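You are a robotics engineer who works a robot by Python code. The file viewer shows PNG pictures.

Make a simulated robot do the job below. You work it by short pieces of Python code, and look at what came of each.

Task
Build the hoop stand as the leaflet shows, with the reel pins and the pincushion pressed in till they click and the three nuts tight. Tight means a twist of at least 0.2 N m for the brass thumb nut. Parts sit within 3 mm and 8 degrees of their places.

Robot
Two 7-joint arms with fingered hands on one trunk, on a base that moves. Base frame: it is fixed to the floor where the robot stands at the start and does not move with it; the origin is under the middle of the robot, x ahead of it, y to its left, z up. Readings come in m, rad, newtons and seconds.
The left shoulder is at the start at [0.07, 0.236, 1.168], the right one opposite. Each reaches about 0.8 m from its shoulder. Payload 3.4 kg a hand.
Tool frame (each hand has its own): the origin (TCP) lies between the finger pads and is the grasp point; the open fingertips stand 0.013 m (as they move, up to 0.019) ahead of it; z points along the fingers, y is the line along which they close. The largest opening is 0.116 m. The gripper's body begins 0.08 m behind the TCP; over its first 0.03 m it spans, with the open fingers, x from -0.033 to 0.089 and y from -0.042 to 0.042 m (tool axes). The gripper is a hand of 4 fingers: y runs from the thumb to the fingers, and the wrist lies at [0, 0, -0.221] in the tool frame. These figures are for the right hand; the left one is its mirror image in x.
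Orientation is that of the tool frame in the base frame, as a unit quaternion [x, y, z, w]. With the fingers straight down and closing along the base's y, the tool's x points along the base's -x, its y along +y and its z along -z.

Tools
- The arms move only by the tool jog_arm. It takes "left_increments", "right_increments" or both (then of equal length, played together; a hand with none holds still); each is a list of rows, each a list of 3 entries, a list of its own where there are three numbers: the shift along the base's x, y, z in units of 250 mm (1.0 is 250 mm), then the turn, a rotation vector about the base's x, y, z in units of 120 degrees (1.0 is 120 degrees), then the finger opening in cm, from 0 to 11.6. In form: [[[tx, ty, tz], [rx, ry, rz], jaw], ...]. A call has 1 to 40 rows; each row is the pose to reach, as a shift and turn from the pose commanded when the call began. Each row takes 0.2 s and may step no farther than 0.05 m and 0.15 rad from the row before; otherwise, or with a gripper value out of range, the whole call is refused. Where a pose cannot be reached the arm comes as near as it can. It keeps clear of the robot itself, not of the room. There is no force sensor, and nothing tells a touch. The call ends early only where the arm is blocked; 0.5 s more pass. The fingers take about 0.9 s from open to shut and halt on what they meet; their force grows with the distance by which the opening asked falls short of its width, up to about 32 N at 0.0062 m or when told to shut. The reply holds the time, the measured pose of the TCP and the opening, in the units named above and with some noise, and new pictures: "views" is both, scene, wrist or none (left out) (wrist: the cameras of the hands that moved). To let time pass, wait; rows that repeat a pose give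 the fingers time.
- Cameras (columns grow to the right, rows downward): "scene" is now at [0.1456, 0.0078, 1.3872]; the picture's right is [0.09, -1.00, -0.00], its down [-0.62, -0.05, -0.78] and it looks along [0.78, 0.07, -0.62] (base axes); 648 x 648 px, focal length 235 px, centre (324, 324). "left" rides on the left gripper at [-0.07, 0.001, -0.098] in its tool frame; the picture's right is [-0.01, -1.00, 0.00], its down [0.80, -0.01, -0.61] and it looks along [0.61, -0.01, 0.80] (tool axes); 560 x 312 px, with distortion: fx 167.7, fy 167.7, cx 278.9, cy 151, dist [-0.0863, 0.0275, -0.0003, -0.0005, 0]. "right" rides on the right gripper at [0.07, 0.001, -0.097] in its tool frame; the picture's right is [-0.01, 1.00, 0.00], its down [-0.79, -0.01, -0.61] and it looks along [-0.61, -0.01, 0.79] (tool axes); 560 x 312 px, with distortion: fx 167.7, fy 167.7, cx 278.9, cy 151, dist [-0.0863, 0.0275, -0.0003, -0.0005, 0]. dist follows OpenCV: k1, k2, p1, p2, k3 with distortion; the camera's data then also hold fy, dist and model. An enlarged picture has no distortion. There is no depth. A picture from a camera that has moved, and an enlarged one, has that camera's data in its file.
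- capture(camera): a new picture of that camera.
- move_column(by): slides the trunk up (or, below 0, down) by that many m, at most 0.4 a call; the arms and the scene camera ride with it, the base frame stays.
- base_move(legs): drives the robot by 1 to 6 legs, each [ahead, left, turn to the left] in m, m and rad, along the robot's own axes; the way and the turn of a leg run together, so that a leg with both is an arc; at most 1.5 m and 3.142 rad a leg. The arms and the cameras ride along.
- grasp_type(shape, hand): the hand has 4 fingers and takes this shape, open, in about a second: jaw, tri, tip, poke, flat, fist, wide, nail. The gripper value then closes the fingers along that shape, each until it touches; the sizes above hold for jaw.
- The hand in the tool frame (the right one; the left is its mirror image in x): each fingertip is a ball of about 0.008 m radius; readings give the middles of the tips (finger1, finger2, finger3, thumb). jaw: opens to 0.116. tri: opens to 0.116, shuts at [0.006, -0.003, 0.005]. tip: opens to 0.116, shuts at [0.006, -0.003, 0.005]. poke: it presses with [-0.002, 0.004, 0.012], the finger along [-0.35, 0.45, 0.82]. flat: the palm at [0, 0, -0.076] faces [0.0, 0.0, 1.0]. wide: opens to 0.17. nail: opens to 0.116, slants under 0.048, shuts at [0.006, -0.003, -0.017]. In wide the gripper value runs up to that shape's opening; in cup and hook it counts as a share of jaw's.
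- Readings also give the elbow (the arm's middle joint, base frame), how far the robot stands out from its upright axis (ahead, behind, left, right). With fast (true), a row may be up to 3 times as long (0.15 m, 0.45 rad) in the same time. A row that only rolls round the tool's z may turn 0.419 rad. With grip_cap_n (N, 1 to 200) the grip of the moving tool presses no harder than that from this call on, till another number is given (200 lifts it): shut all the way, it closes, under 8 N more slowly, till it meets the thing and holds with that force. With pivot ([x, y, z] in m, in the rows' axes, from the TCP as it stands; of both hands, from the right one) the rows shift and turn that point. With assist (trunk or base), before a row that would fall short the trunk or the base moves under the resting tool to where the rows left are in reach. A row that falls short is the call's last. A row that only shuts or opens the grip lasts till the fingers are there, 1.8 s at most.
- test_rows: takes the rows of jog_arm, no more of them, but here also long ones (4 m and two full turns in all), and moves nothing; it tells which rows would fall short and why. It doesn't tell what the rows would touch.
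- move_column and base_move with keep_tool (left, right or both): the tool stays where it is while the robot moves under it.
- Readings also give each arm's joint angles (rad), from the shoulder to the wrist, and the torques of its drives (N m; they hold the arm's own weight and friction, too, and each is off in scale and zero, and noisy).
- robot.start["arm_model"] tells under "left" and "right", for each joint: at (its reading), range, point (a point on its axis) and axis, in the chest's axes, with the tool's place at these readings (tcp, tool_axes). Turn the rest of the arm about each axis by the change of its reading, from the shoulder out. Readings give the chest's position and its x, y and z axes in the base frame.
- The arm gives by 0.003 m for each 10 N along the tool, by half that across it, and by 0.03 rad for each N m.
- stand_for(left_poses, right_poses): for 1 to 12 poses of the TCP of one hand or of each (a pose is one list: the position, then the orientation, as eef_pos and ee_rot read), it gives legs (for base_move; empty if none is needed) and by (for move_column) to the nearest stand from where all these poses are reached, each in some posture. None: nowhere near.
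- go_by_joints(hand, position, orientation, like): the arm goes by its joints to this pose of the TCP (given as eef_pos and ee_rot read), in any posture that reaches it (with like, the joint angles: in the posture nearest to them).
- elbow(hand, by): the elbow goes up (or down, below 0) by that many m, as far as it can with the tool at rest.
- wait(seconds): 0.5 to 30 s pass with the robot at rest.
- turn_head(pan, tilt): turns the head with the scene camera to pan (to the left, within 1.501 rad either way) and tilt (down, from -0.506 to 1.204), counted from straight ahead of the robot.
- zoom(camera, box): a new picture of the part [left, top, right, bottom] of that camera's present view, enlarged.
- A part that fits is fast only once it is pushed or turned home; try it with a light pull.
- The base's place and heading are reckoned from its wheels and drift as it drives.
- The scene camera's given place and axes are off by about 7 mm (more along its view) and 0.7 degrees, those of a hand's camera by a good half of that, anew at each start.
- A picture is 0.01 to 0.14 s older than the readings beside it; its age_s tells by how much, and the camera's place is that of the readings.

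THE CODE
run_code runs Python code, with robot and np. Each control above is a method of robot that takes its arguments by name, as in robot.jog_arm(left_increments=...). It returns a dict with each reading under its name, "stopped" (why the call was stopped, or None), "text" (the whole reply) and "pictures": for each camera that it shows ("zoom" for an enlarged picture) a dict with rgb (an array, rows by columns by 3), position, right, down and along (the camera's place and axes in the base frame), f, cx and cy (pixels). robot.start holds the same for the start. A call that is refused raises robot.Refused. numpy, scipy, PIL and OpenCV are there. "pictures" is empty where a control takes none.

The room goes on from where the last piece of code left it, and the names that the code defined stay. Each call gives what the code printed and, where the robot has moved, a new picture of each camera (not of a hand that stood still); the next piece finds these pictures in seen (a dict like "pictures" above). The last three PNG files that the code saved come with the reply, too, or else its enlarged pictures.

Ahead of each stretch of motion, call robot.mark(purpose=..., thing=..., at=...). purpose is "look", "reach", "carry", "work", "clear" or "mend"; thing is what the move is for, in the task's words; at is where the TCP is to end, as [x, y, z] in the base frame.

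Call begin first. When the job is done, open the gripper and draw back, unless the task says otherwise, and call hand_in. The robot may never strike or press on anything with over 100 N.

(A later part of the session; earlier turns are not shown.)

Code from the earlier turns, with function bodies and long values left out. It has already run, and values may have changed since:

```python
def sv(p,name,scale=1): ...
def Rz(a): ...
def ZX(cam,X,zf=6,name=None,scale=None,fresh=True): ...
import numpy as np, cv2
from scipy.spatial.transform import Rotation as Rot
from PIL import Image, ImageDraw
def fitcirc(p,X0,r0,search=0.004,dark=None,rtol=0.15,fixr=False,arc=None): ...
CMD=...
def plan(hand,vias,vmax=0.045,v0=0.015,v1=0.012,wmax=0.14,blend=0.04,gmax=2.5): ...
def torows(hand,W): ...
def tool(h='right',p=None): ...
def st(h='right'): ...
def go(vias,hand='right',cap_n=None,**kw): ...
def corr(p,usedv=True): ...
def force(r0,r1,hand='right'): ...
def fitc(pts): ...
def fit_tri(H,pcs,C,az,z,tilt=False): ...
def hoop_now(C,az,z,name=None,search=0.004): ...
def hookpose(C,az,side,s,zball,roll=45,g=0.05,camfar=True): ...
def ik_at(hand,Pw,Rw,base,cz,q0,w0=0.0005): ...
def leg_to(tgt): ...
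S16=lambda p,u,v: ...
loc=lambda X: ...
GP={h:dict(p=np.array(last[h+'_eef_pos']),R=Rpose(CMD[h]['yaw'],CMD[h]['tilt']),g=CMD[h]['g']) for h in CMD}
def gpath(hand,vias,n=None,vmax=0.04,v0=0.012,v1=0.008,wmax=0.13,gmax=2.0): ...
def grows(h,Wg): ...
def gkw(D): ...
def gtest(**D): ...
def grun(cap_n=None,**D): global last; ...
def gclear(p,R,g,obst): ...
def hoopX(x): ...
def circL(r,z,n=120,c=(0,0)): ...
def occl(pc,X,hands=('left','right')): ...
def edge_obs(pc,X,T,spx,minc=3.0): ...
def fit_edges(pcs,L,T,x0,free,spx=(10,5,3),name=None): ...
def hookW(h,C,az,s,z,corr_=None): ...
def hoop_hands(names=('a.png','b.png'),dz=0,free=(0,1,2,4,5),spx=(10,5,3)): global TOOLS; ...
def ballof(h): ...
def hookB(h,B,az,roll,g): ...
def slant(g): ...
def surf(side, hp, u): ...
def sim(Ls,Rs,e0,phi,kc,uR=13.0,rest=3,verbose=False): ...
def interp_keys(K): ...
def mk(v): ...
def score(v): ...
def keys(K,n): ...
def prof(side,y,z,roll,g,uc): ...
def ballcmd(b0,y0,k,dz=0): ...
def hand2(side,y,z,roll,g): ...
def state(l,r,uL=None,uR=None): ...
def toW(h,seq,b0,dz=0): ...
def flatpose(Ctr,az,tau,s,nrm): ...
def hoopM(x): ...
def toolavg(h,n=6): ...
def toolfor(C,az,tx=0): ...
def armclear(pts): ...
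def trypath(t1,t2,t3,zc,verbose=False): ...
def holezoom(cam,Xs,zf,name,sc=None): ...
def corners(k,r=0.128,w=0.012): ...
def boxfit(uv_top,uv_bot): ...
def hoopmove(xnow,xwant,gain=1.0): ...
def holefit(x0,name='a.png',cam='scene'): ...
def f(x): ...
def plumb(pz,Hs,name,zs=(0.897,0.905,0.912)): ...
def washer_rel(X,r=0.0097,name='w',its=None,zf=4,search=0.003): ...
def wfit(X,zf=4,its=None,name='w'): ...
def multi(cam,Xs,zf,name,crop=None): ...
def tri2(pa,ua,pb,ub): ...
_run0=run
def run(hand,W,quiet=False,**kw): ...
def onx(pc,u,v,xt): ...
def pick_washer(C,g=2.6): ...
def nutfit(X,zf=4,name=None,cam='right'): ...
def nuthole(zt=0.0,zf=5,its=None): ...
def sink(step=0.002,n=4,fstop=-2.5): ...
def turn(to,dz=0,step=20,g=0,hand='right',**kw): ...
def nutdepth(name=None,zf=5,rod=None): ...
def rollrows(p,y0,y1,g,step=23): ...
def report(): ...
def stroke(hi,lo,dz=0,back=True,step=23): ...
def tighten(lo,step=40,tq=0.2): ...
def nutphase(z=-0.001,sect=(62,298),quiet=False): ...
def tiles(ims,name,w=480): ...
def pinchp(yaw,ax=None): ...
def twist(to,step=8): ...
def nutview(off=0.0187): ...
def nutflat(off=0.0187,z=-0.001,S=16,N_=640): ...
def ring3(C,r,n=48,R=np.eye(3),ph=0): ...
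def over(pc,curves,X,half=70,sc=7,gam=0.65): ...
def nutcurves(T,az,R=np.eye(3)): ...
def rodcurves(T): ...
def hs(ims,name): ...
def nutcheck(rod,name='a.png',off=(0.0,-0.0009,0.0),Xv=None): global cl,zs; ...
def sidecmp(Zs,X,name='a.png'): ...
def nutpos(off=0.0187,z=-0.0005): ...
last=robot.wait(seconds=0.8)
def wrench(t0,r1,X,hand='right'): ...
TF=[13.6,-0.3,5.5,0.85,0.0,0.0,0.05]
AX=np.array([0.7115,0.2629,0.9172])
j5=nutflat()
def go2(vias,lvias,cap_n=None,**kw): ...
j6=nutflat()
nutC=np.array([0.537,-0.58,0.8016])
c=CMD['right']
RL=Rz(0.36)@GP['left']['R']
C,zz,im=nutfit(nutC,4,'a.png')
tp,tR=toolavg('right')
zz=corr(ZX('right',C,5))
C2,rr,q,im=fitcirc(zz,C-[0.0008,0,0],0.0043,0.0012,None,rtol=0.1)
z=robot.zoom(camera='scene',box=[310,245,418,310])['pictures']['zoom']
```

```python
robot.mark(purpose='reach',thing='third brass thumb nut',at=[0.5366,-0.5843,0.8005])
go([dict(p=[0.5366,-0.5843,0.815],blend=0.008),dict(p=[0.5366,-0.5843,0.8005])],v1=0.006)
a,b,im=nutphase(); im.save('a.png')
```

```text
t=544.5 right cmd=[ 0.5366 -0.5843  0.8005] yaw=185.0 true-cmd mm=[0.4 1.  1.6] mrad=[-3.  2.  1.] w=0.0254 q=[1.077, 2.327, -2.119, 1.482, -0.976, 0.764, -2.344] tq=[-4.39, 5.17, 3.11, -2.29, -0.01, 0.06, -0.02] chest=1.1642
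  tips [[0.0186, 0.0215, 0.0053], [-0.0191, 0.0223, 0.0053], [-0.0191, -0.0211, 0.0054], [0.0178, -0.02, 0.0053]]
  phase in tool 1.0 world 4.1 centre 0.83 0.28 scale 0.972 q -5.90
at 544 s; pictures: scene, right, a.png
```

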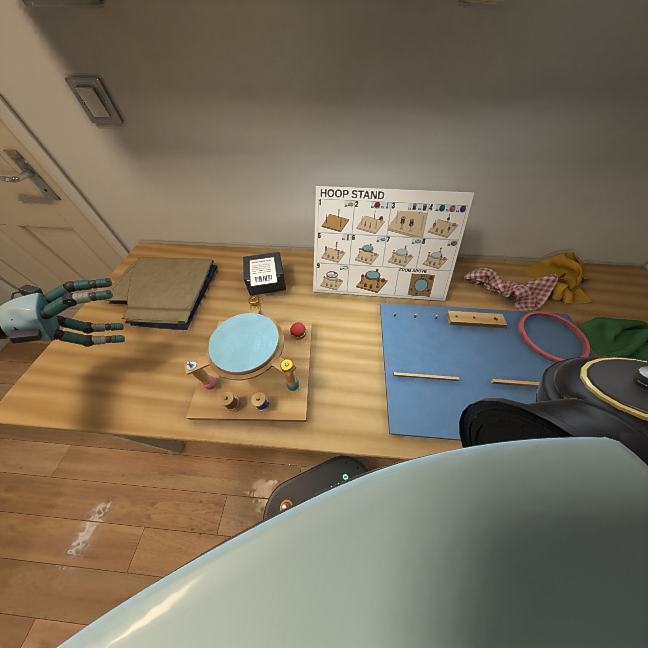

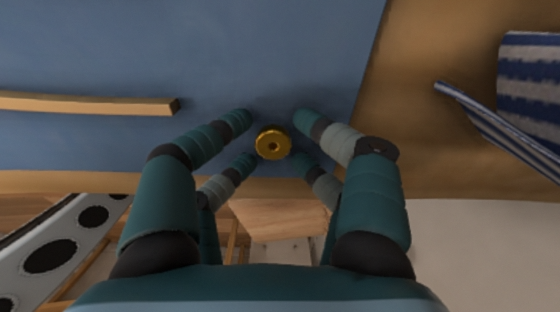

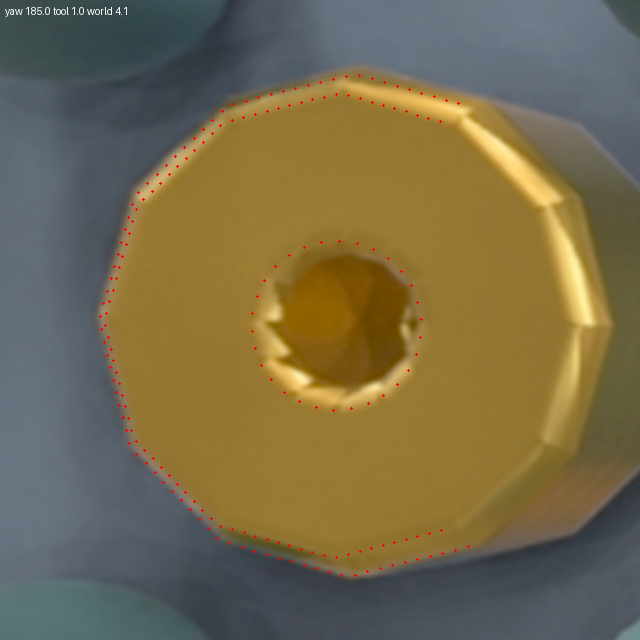

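```python
p=np.array([0.5366,-0.5844,0.7998])
run('right',[np.r_[p,185,0,2.2],np.r_[p,185,0,0]],quiet=True,grip_cap_n=30); st()
a,b,im0=nutphase()
robot.mark(purpose='carry',thing='third brass thumb nut',at=[0.529,0.345,0.9205])
run('right',[np.r_[p+[0,0,d],185,0,0] for d in (0.003,0.006,0.011,0.019,0.03,0.042)],quiet=True); st()
a,b,im=nutphase(); tiles([im0,im],'a.png',640)
```

```text
t=545.8 right cmd=[ 0.5366 -0.5844  0.7998] yaw=185.0 true-cmd mm=[ 0.4 -1.3  3. ] mrad=[-9. -0.  1.] w=0.0 q=[1.075, 2.328, -2.117, 1.484, -0.977, 0.759, -2.342] tq=[-3.86, 3.77, 2.52, -0.57, 0.22, 0.53, -0.07] chest=1.1642
  tips [[0.0188, 0.0091, 0.0055], [-0.019, 0.0084, 0.0053], [-0.019, -0.0064, 0.0049], [0.0188, -0.0071, 0.0052]]
  phase in tool 25.6 world 9.5 centre 1.20 0.39 scale 0.994 q -5.77
t=547.7 right cmd=[ 0.5366 -0.5844  0.8418] yaw=185.0 true-cmd mm=[1.2 0.9 0.2] mrad=[-6.  4.  2.] w=0.0 q=[0.99, 2.41, -2.0, 1.548, -0.967, 0.834, -2.34] tq=[-4.24, 6.49, 4.23, -3.34, 0.05, 0.05, 0.03] chest=1.1641
  tips [[0.0184, 0.0055, 0.0034], [-0.0183, 0.0026, 0.0035], [-0.0194, -0.0012, 0.0026], [0.0184, 0.0002, 0.0009]]
  phase in tool 23.0 world 12.1 centre 0.20 0.92 scale 1.005 q -3.86
at 548 s; pictures: scene, right, a.png
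```

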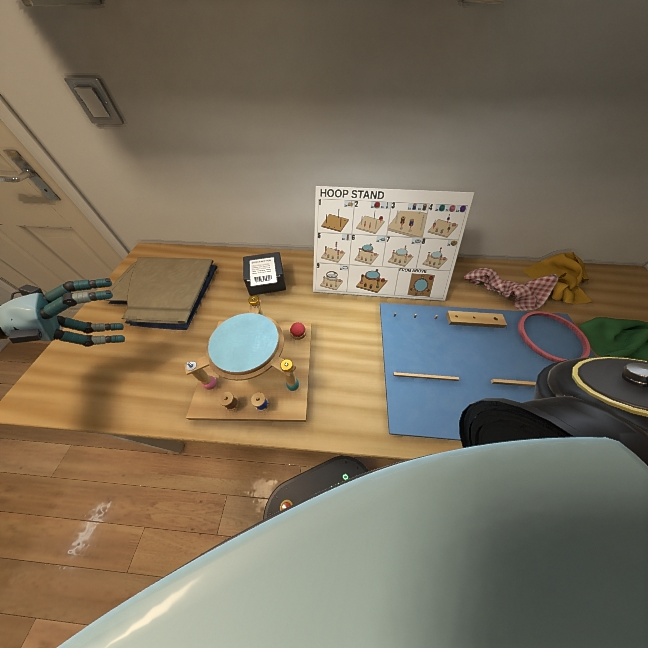

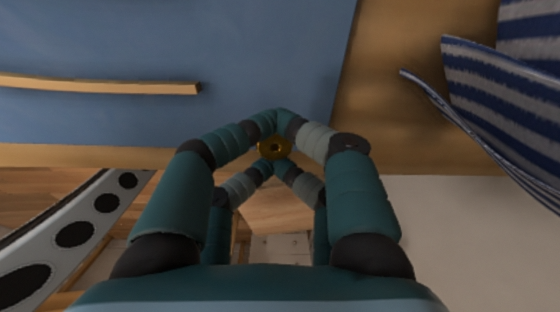

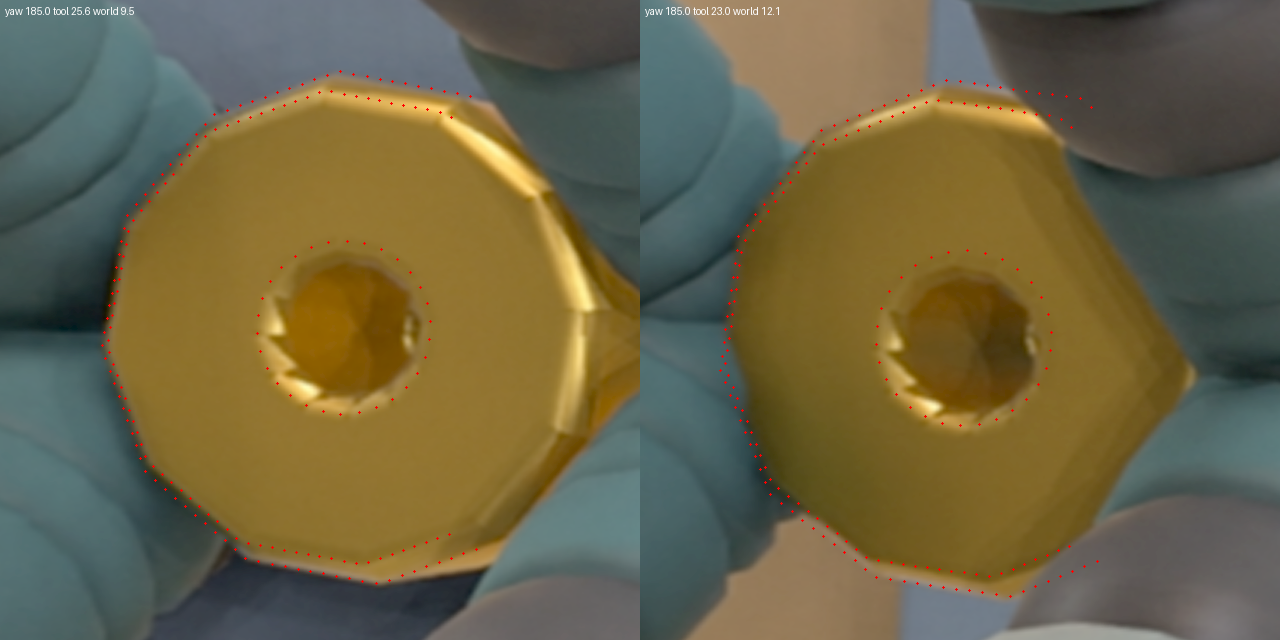

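```python
rodL=np.array([0.5292,0.3452,0.9192])
pcs=multi('scene',[rodL],6,'b.png'); pcs2=multi('left',[rodL],6,'c.png')
go([dict(p=[0.56,-0.535,0.915],yaw=197,blend=0.05),dict(p=[0.715,-0.15,0.955],yaw=262,blend=0.18),dict(p=[0.535,0.33,0.96],yaw=357,blend=0.025),dict(p=[0.5288,0.3445,0.9385],yaw=360)],v1=0.008,vmax=0.042)
nutcheck(rodL,off=(0,0.0009,0))
```

```text
scene 318.8 320.3
left 294.0 150.6
Traceback (most recent call last):
  File "code281", line 3, in <module>
    go([dict(p=[0.56,-0.535,0.915],yaw=197,blend=0.05),dict(p=[0.715,-0.15,0.955],yaw=262,blend=0.18),dict(p=[0.535,0.33,0.96],yaw=357,blend=0.025),dict(p=[0.5288,0.3445,0.9385],yaw=360)],v1=0.008,vmax=0.042)
    ~~^^^^^^^^^^^^^^^^^^^^^^^^^^^^^^^^^^^^^^^^^^^^^^^^^^^^^^^^^^^^^^^^^^^^^^^^^^^^^^^^^^^^^^^^^^^^^^^^^^^^^^^^^^^^^^^^^^^^^^^^^^^^^^^^^^^^^^^^^^^^^^^^^^^^^^^^^^^^^^^^^^^^^^^^^^^^^^^^^^^^^^^^^^^^^^^^^^^^^^^^^^
  File "code24", line 26, in go
    run(hand,W,quiet=True,**k); return st(hand)
    ~~~^^^^^^^^^^^^^^^^^^^^^^^
  File "code213", line 5, in run
    if not tx.startswith('every row'): raise RuntimeError(tx[:300])
                                       ^^^^^^^^^^^^^^^^^^^^^^^^^^^^
RuntimeError: right hand would fall short: row 5, 6, 7, 8, 9, 10, 11, 12, 13, 14, 15, 16, 17, 18, 19, 20, 21, 22, 23, 24, 25, 26, 27, 28 (row 5: joint 2, 7 at its end (1 is at the shoulder); short by 0.028 m and 0.07 rad; another posture of the arm reaches the last pose; with assist the robot looks for a place fr
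at 548 s; pictures: scene, b.png, c.png
```

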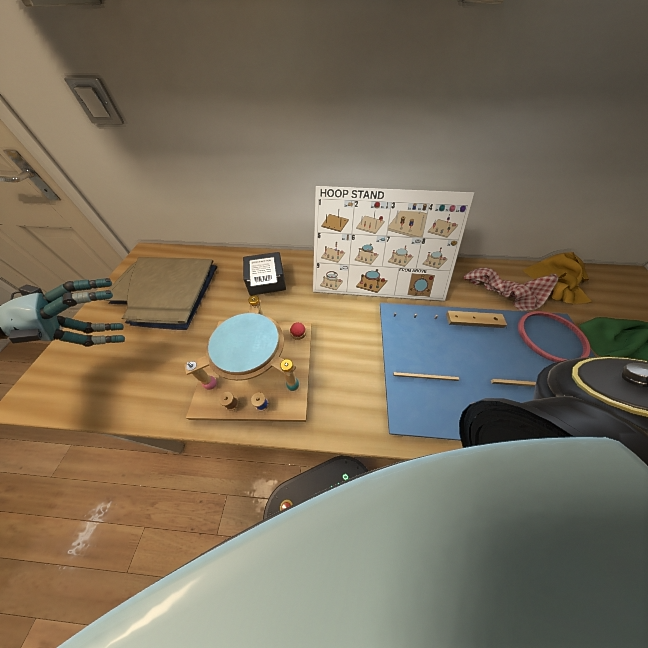

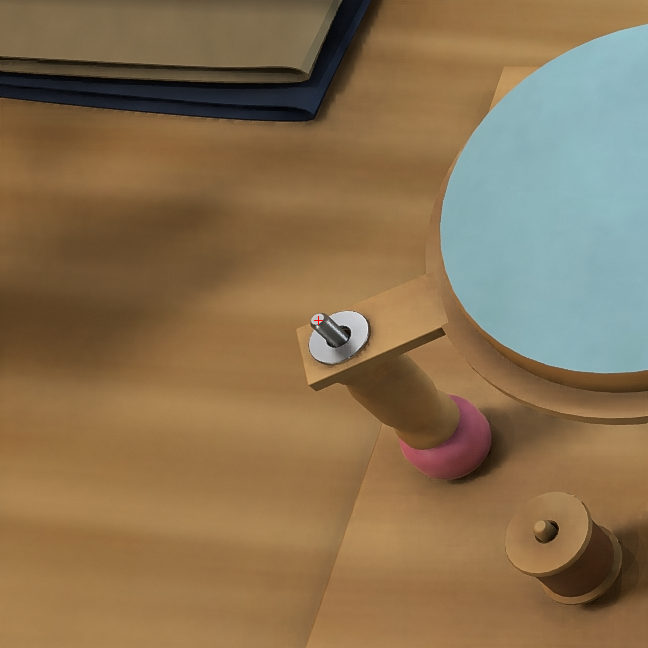

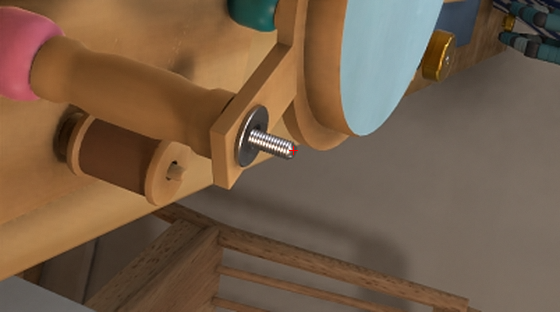

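```python
V=[dict(p=[0.60,-0.525,0.875],yaw=190,blend=0.06),dict(p=[0.735,-0.17,0.95],yaw=250,blend=0.18),dict(p=[0.535,0.33,0.96],yaw=357,blend=0.025),dict(p=[0.5288,0.3445,0.9385],yaw=360)]
go(V,v1=0.008,vmax=0.042)
nutcheck(rodL,off=(0,0.0009,0))
```

```text
t=554.0 right cmd=[0.5288 0.3445 0.9385] yaw=360.0 true-cmd mm=[-0.1  3.2 -0.3] mrad=[ 0. -5.  5.] w=0.0 q=[1.478, -0.218, -1.47, 1.143, -1.71, 1.641, -2.843] tq=[11.01, -0.74, 6.06, 0.71, -0.02, -0.01, 0.05] chest=1.1647
  tips [[0.0184, 0.0055, 0.0034], [-0.0183, 0.0026, 0.0035], [-0.0194, -0.0012, 0.0026], [0.0184, 0.0002, 0.0009]]
  phase in tool 24.0 world 6.4 centre 0.66 1.54 scale 0.956 q -5.17
nut [0.5287 0.3486 0.9382] rod-nut [  0.5  -3.4 -19. ]
at 554 s; pictures: scene, right, a.png
```

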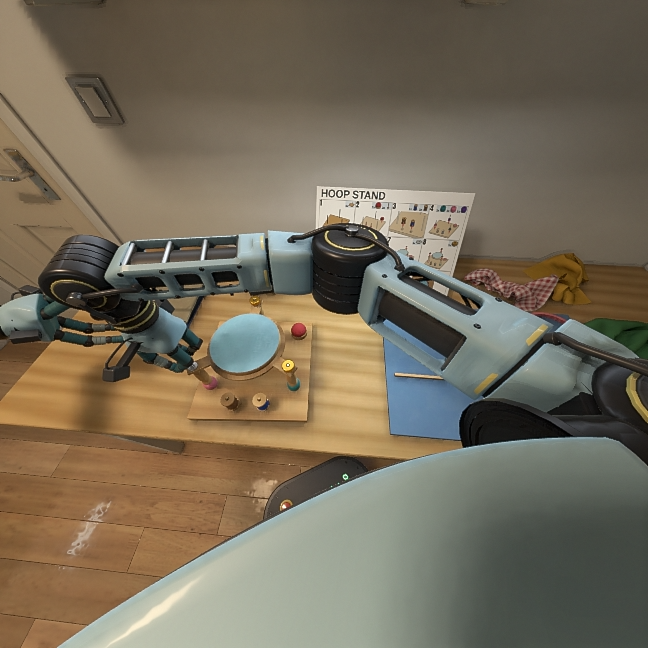

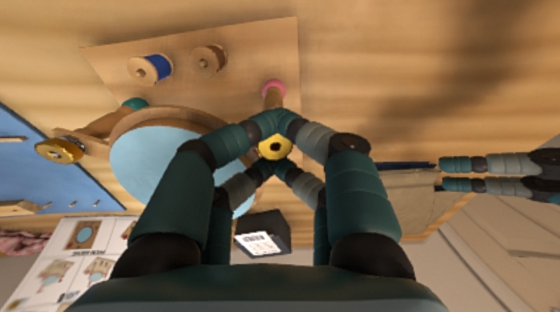

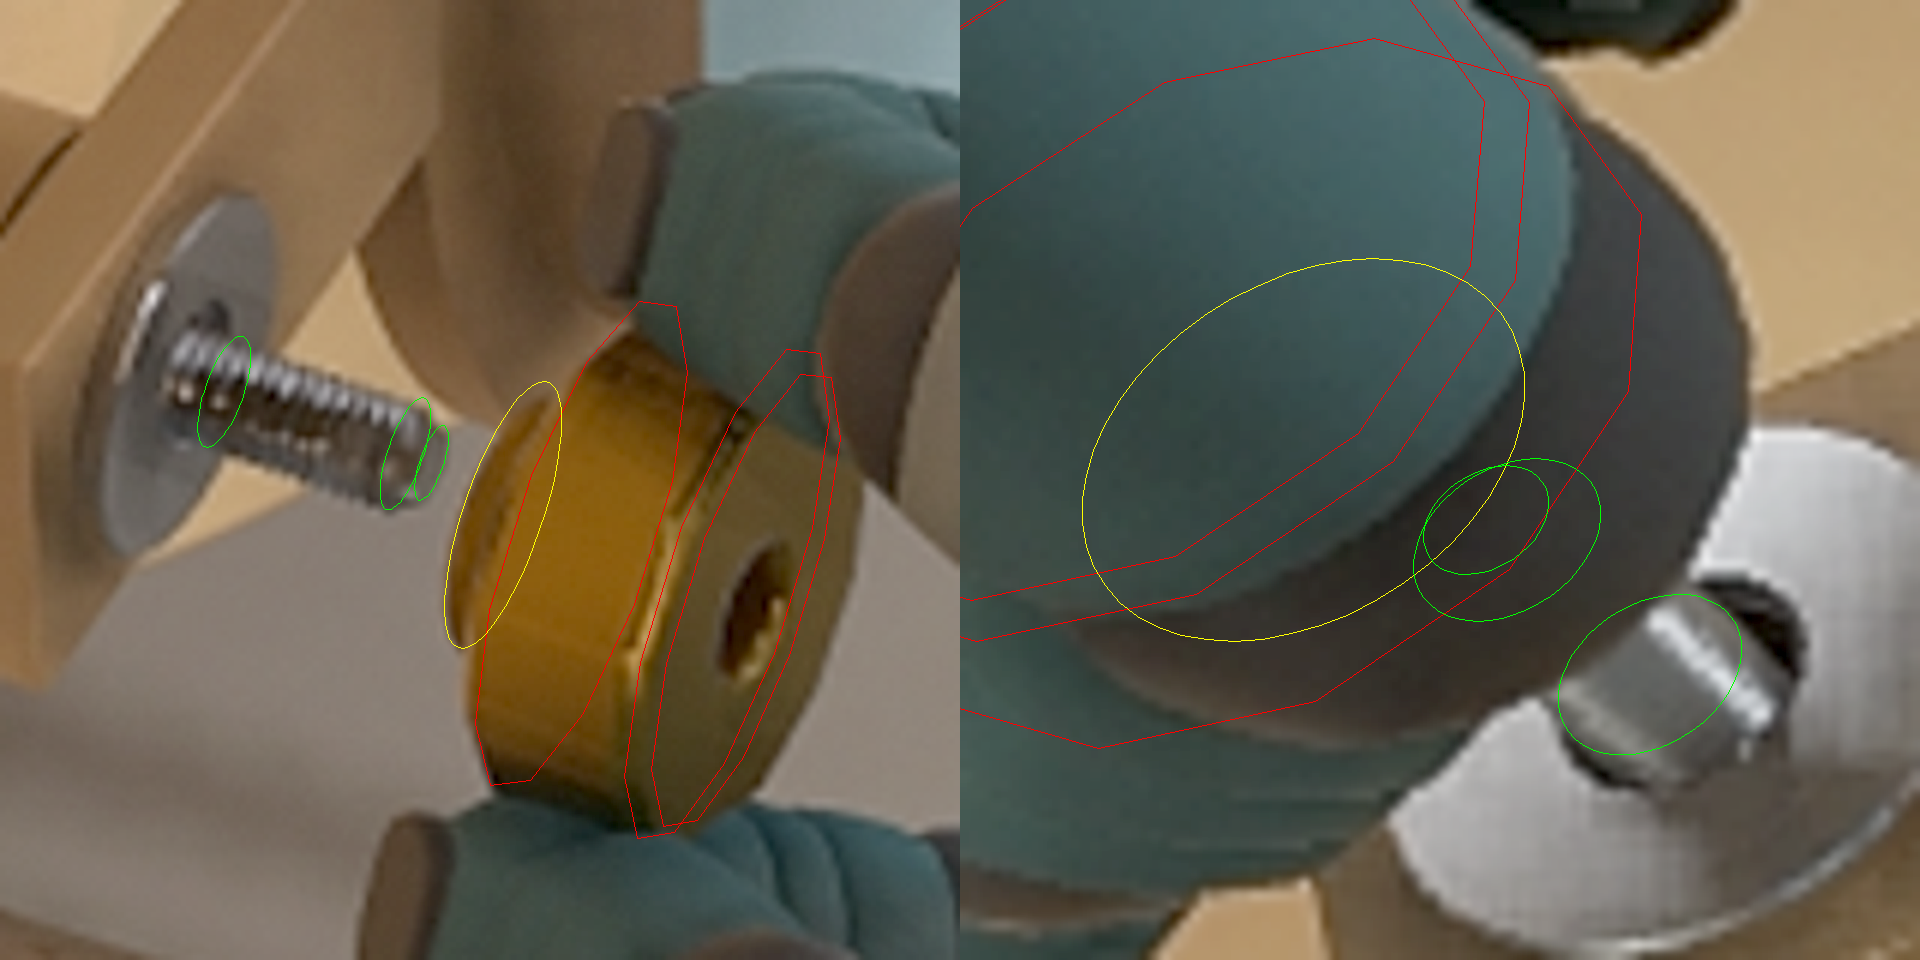

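```python
run('right',[np.r_[0.5299,0.3428,0.9365,360,0,0],np.r_[0.5299,0.3428,0.9342,360,0,0]],quiet=True); report()
tp,tR=toolavg('right'); ph,azw,imr=nutphase()
cl=corr(ZX('left',rodL+[0,0,0.003],6)); zr=corr(ZX('right',tp,5)); zs=corr(ZX('scene',rodL,6))
def showpose(off,rx,ry,name='a.png'):
    T=tp+tR@np.array(off); Rn=Rot.from_rotvec(np.radians([rx,ry,0])).as_matrix(); cv=nutcurves(T,azw,Rn)+[(ring3(T,0.0043,24,Rn),'cyan')]
    hs([over(cl,cv+rodcurves(rodL),rodL+[0,0,0.006],70,7),over(zr,cv[:1]+cv[-1:],T,110,4)],name); B=T-Rn[:,2]*0.0135; print('top',T.round(4),'boss',B.round(4),'rod-boss',((rodL-B)*1000).round(1))
showpose((0.0,0.0016,0.0),-7,0)
```

```text
t 555.9 yaw 360.0 z 0.9342 err [1.9 0.9 2. ] rot mrad [ 4. -4.  3.] q7 -2.833 tq [11.29, -0.77, 5.87, 0.99, 0.04, -0.01, 0.04] tips [ 5.5  2.6 -1.2  0.2]
  phase in tool 23.9 world 6.2 centre 0.67 1.58 scale 0.958 q -5.11
top [0.5318 0.3453 0.9362] boss [0.5318 0.3436 0.9228] rod-boss [-2.6  1.6 -3.6]
at 556 s; pictures: scene, right, a.png
```

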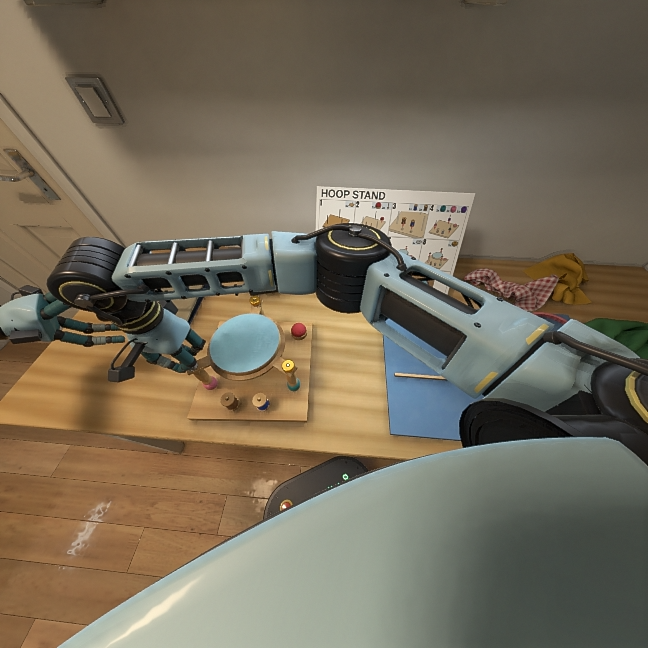

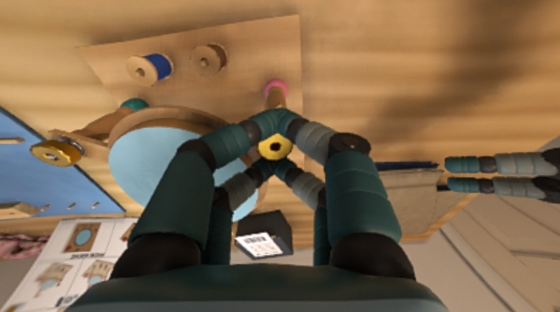

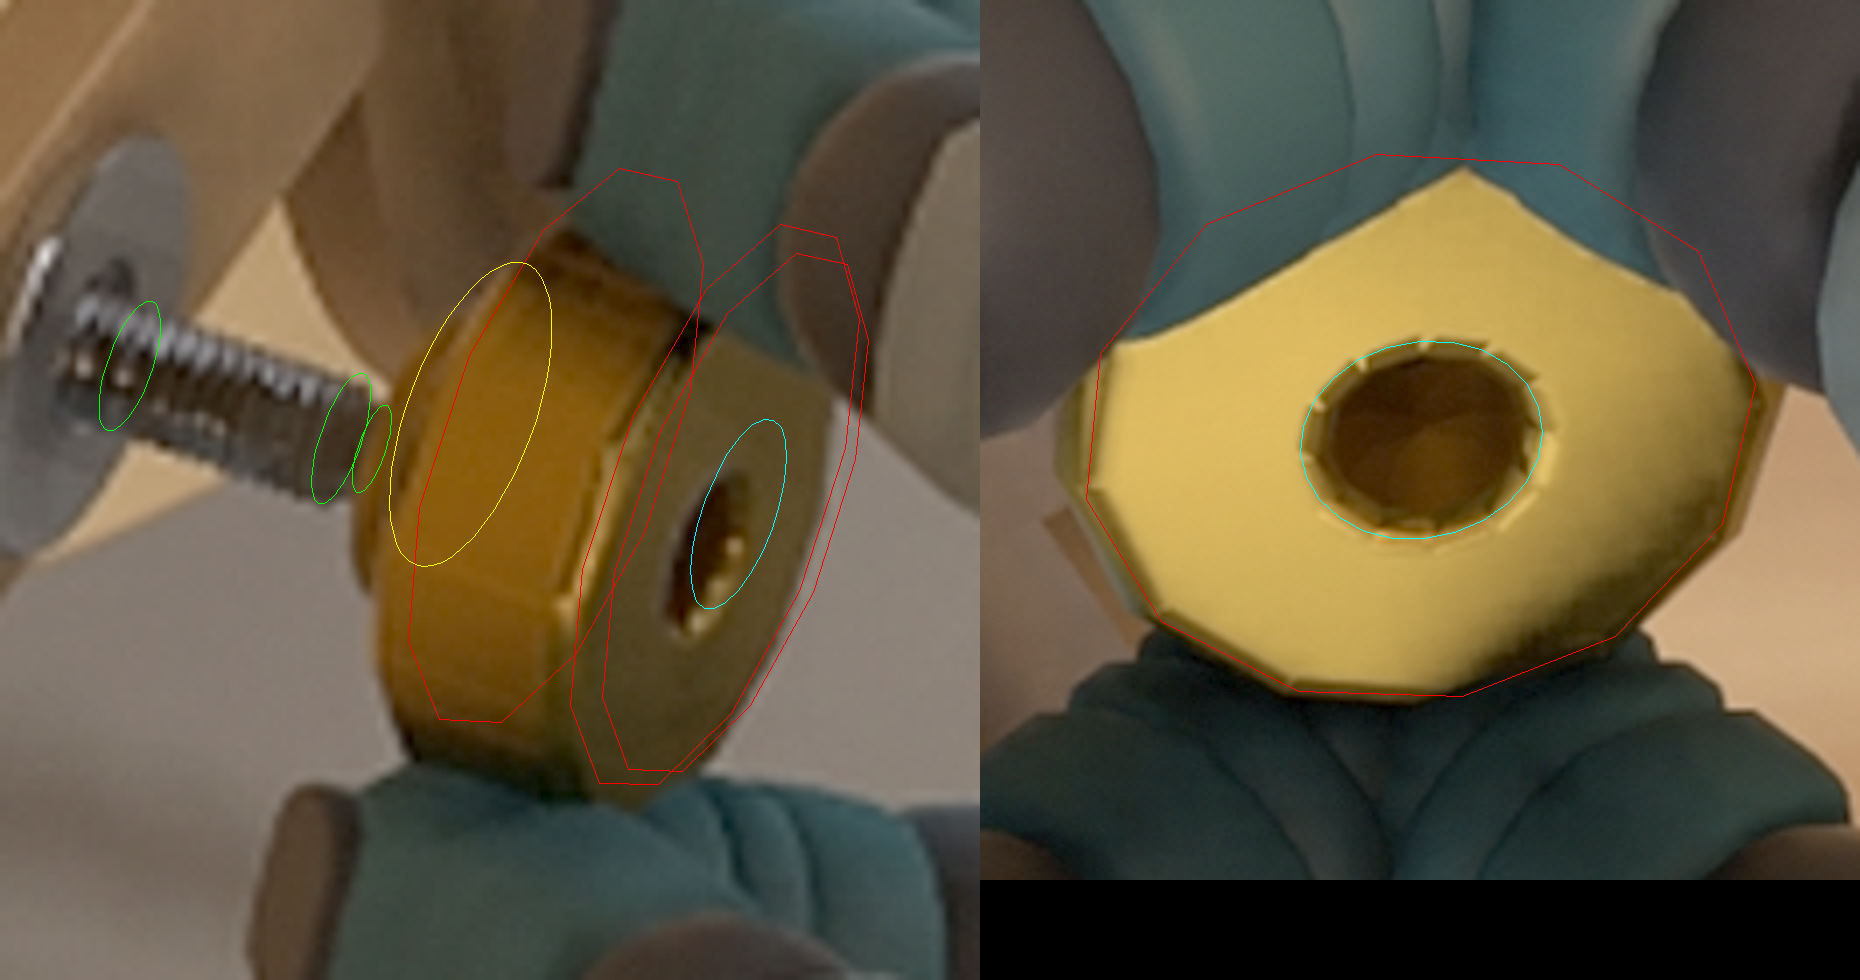

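```python
zr=corr(ZX('right',rodL-[0,0,0.04],4,'a.png'))
cv=[(ring3(rodL-[0,0,d],r),'lime') for d,r in ((0,0.002),(0.014,0.01),(0.03,0.0105),(0.06,0.012),(0.107,0.015))]
hs([over(zr,cv,rodL-[0,0,0.03],150,3),over(zs,rodcurves(rodL),rodL,90,5)],'b.png'); print(zr['position'],tool(p=None)[0])
```

```text
[0.4632 0.347  1.0307] [0.5318 0.3437 0.9362]
at 556 s; pictures: a.png, b.png
```

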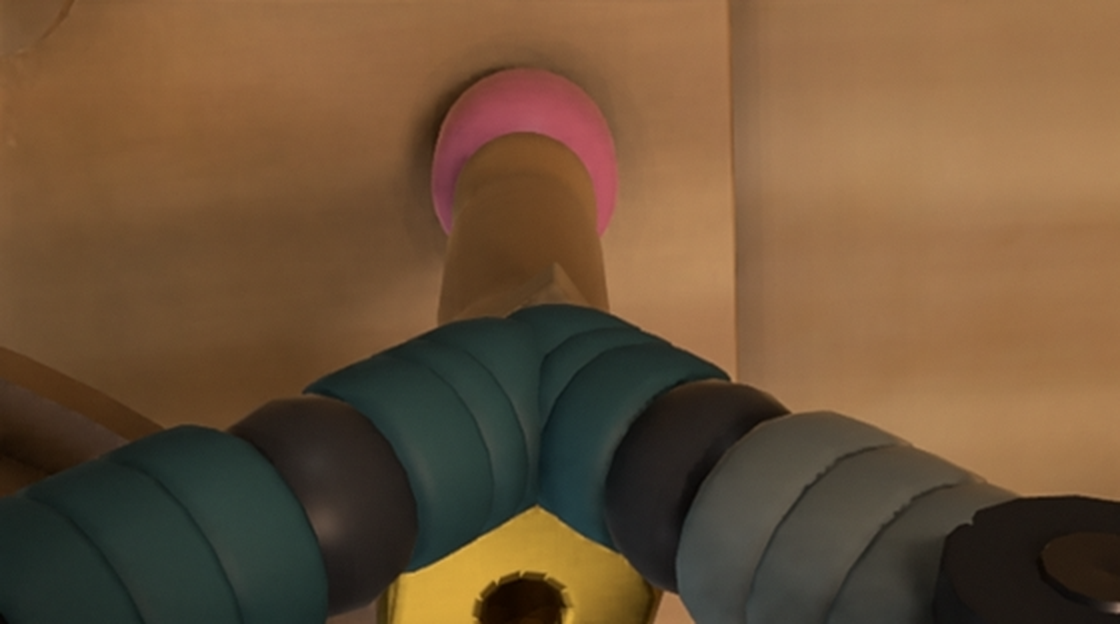

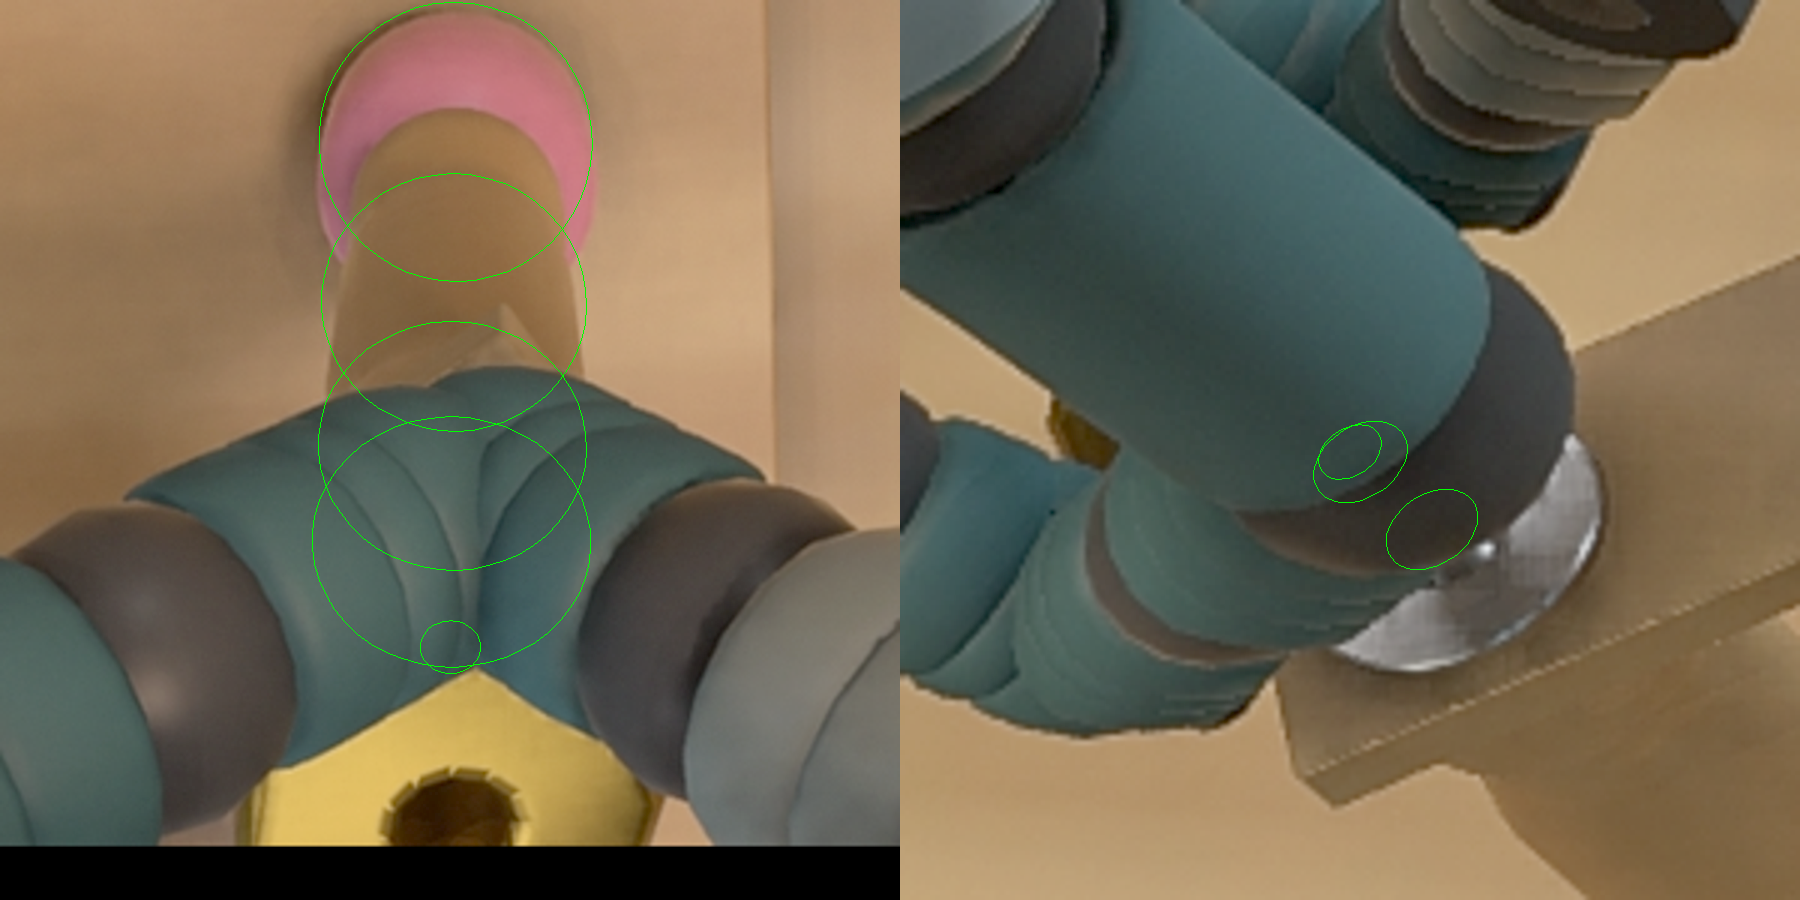

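```python
r0=last
run('right',[np.r_[0.5291,0.3437,z,360,0,0] for z in (0.9335,0.9318,0.930,0.928)],quiet=True); report(); print(force(r0,last))
tp,tR=toolavg('right'); ph,azw,imr=nutphase()
cl=corr(ZX('left',rodL+[0,0,0.003],6)); zr=corr(ZX('right',tp,5)); showpose((0.0,0.001,0.0),0,0)
```

```text
t 557.0 yaw 360.0 z 0.928 err [0.9 1.1 3. ] rot mrad [ 5. -4.  3.] q7 -2.833 tq [9.75, -1.76, 4.85, 0.78, 0.17, -0.17, -0.03] tips [ 4.7  2.6 -1.2  0.7]
[-0.8  0.6 -4.1]
  phase in tool 14.0 world 16.2 centre 1.99 -1.84 scale 1.020 q -1.51
top [0.53   0.3458 0.931 ] boss [0.53   0.3458 0.9175] rod-boss [-0.8 -0.6  1.7]
at 557 s; pictures: scene, right, a.png
```

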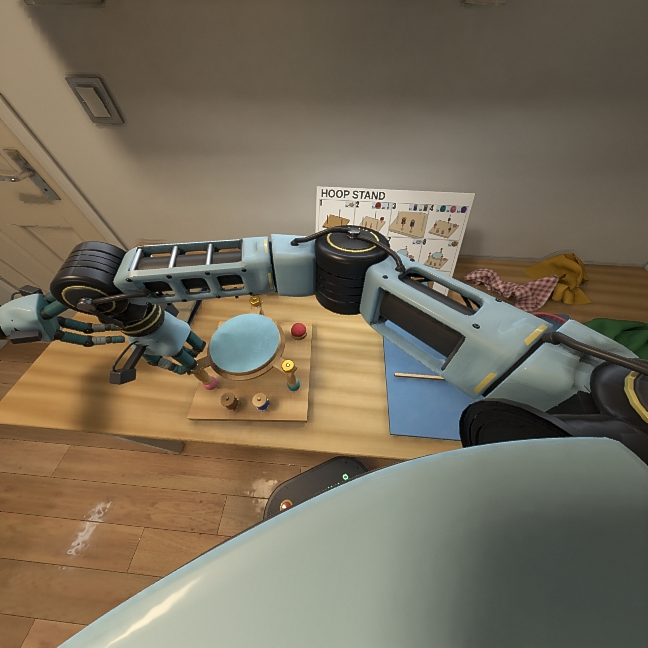

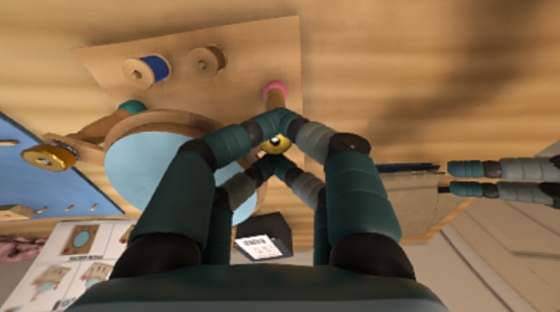

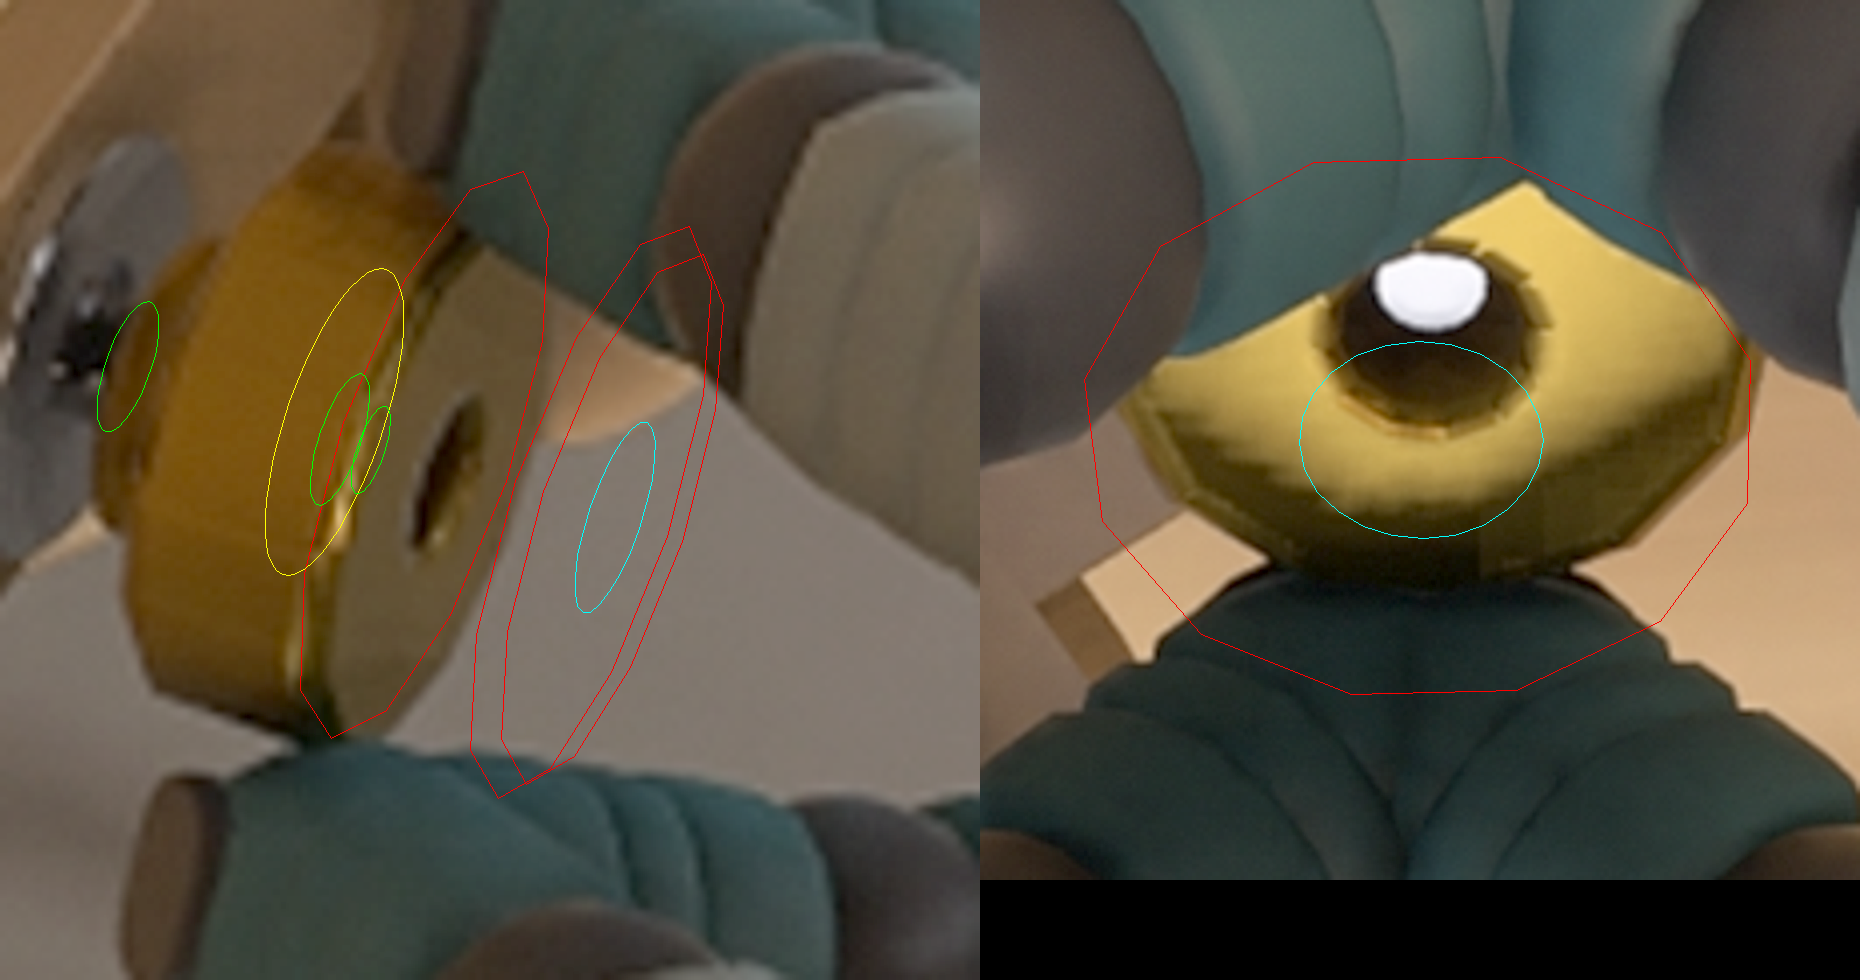

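```python
p=np.array([0.5288,0.3441,0.9212]); robot.mark(purpose='work',thing='third brass thumb nut',at=p.tolist())
W=[np.r_[0.529,0.3439,0.929,360,0,2.0],np.r_[p,360,0,2.0],np.r_[p,360,0,2.0],np.r_[p,360,0,0]]; R_=rollrows(p,360,34,0)
for i,w in enumerate(R_): w[2]=0.9212-0.0015*min(1,(i+1)/5)
run('right',W+R_,quiet=True); report(); print(force(r0,last))
a,b,im=nutphase(); z=nutdepth('b.png'); L1=corr(ZX('left',rodL,6,'a.png'))
```

```text
t 562.5 yaw 34.0 z 0.9197 err [1.  2.5 0.8] rot mrad [-1.  0. -0.] q7 2.806 tq [10.31, -3.48, 5.45, 2.99, 0.48, 0.4, 0.04] tips [ 2.8  3.  -1.2 -3.3]
[-2.9 -2.2  1.9]
  phase in tool 16.3 world 17.7 centre -0.74 0.01 scale 0.983 q -5.52
at 563 s; pictures: scene, right, b.png, a.png
```

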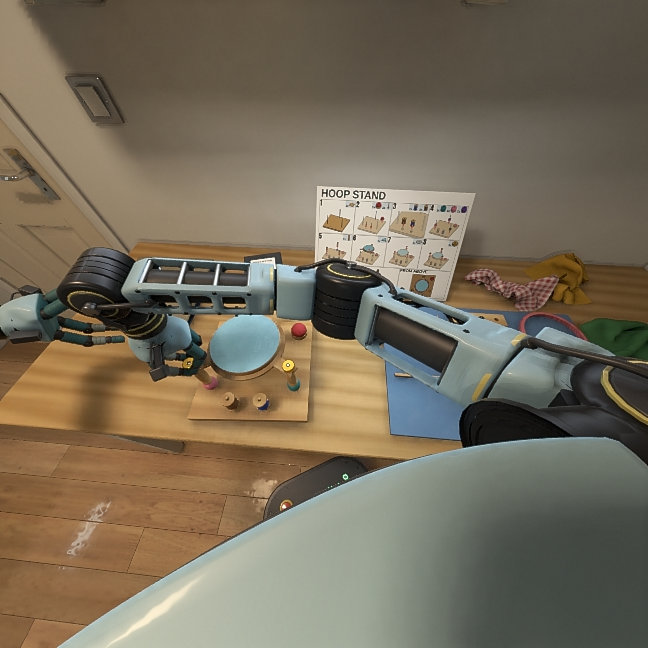

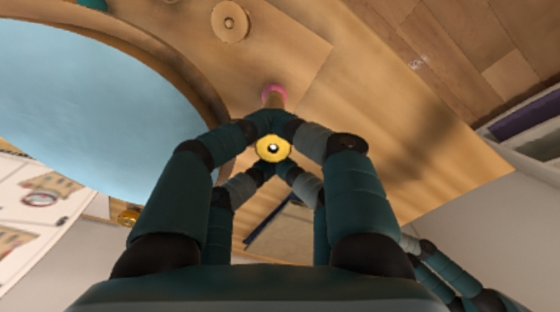

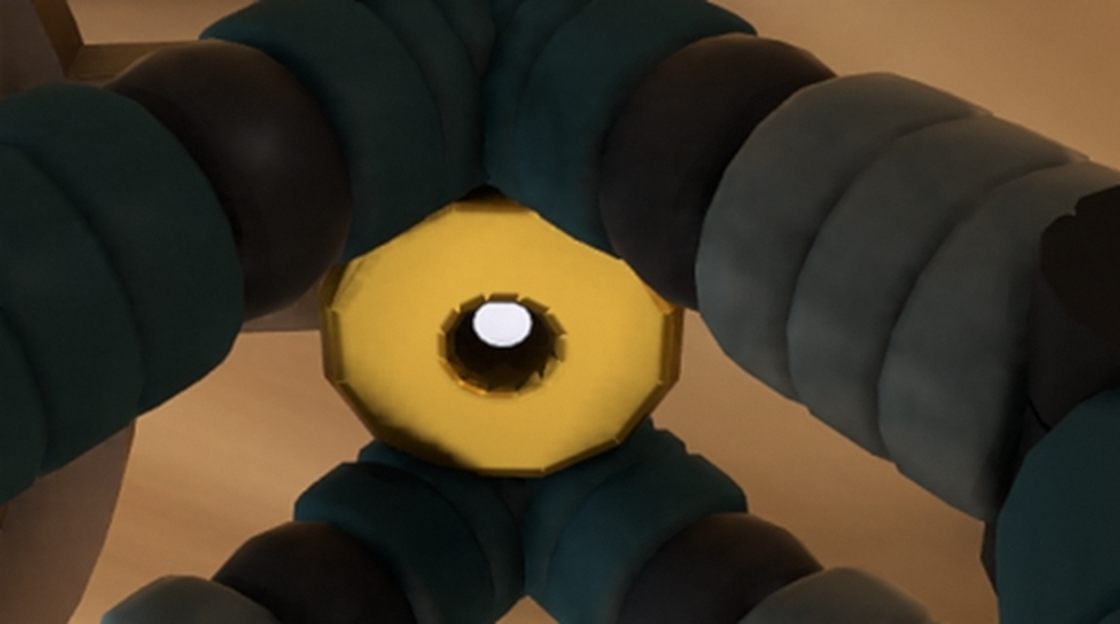

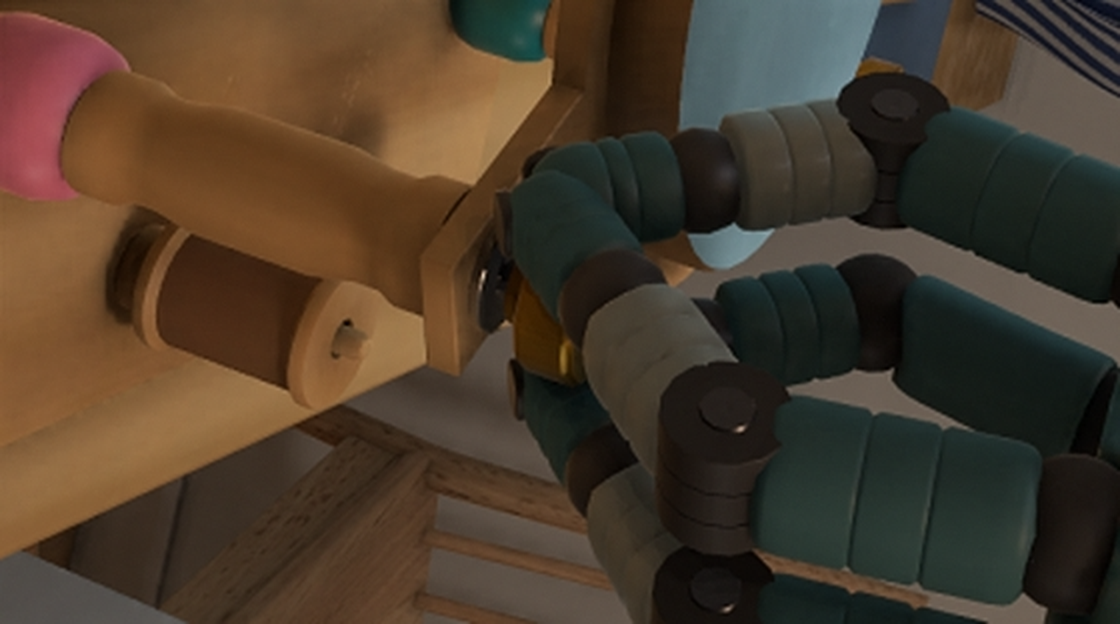

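```python
def stroke2(hi,lo,p):
    c=CMD['right']; p0=c['p'].copy(); p=np.array(p)
    W=[np.r_[p0,c['yaw'],0,2.0],np.r_[p,c['yaw']+8,0,2.0]]+rollrows(p,c['yaw']+8,hi,2.0)+[np.r_[p,hi,0,0]]+rollrows(p,hi,lo,0)
    run('right',W,quiet=True); report(); print(force(r0,last))
D1=z
stroke2(360,32,[0.5291,0.3443,0.9196]); a,b,im=nutphase(); D2=nutdepth()
def dcrop(z): return Image.fromarray(np.asarray(z['rgb']).astype(np.uint8)).crop((180,110,320,230)).resize((630,540),Image.BICUBIC)
hs([dcrop(D1),dcrop(D2)],'a.png')
```

```text
t 571.2 yaw 32.0 z 0.9196 err [1.6 0.1 0.3] rot mrad [ 2. -1.  6.] q7 2.834 tq [10.68, -2.71, 5.47, 3.15, 0.37, 0.28, 0.05] tips [ 3.7  3.9 -1.2 -1.3]
[-2.4 -1.7  2.2]
  phase in tool 11.1 world 21.2 centre -0.20 0.72 scale 0.992 q -5.60
at 571 s; pictures: scene, a.png
```

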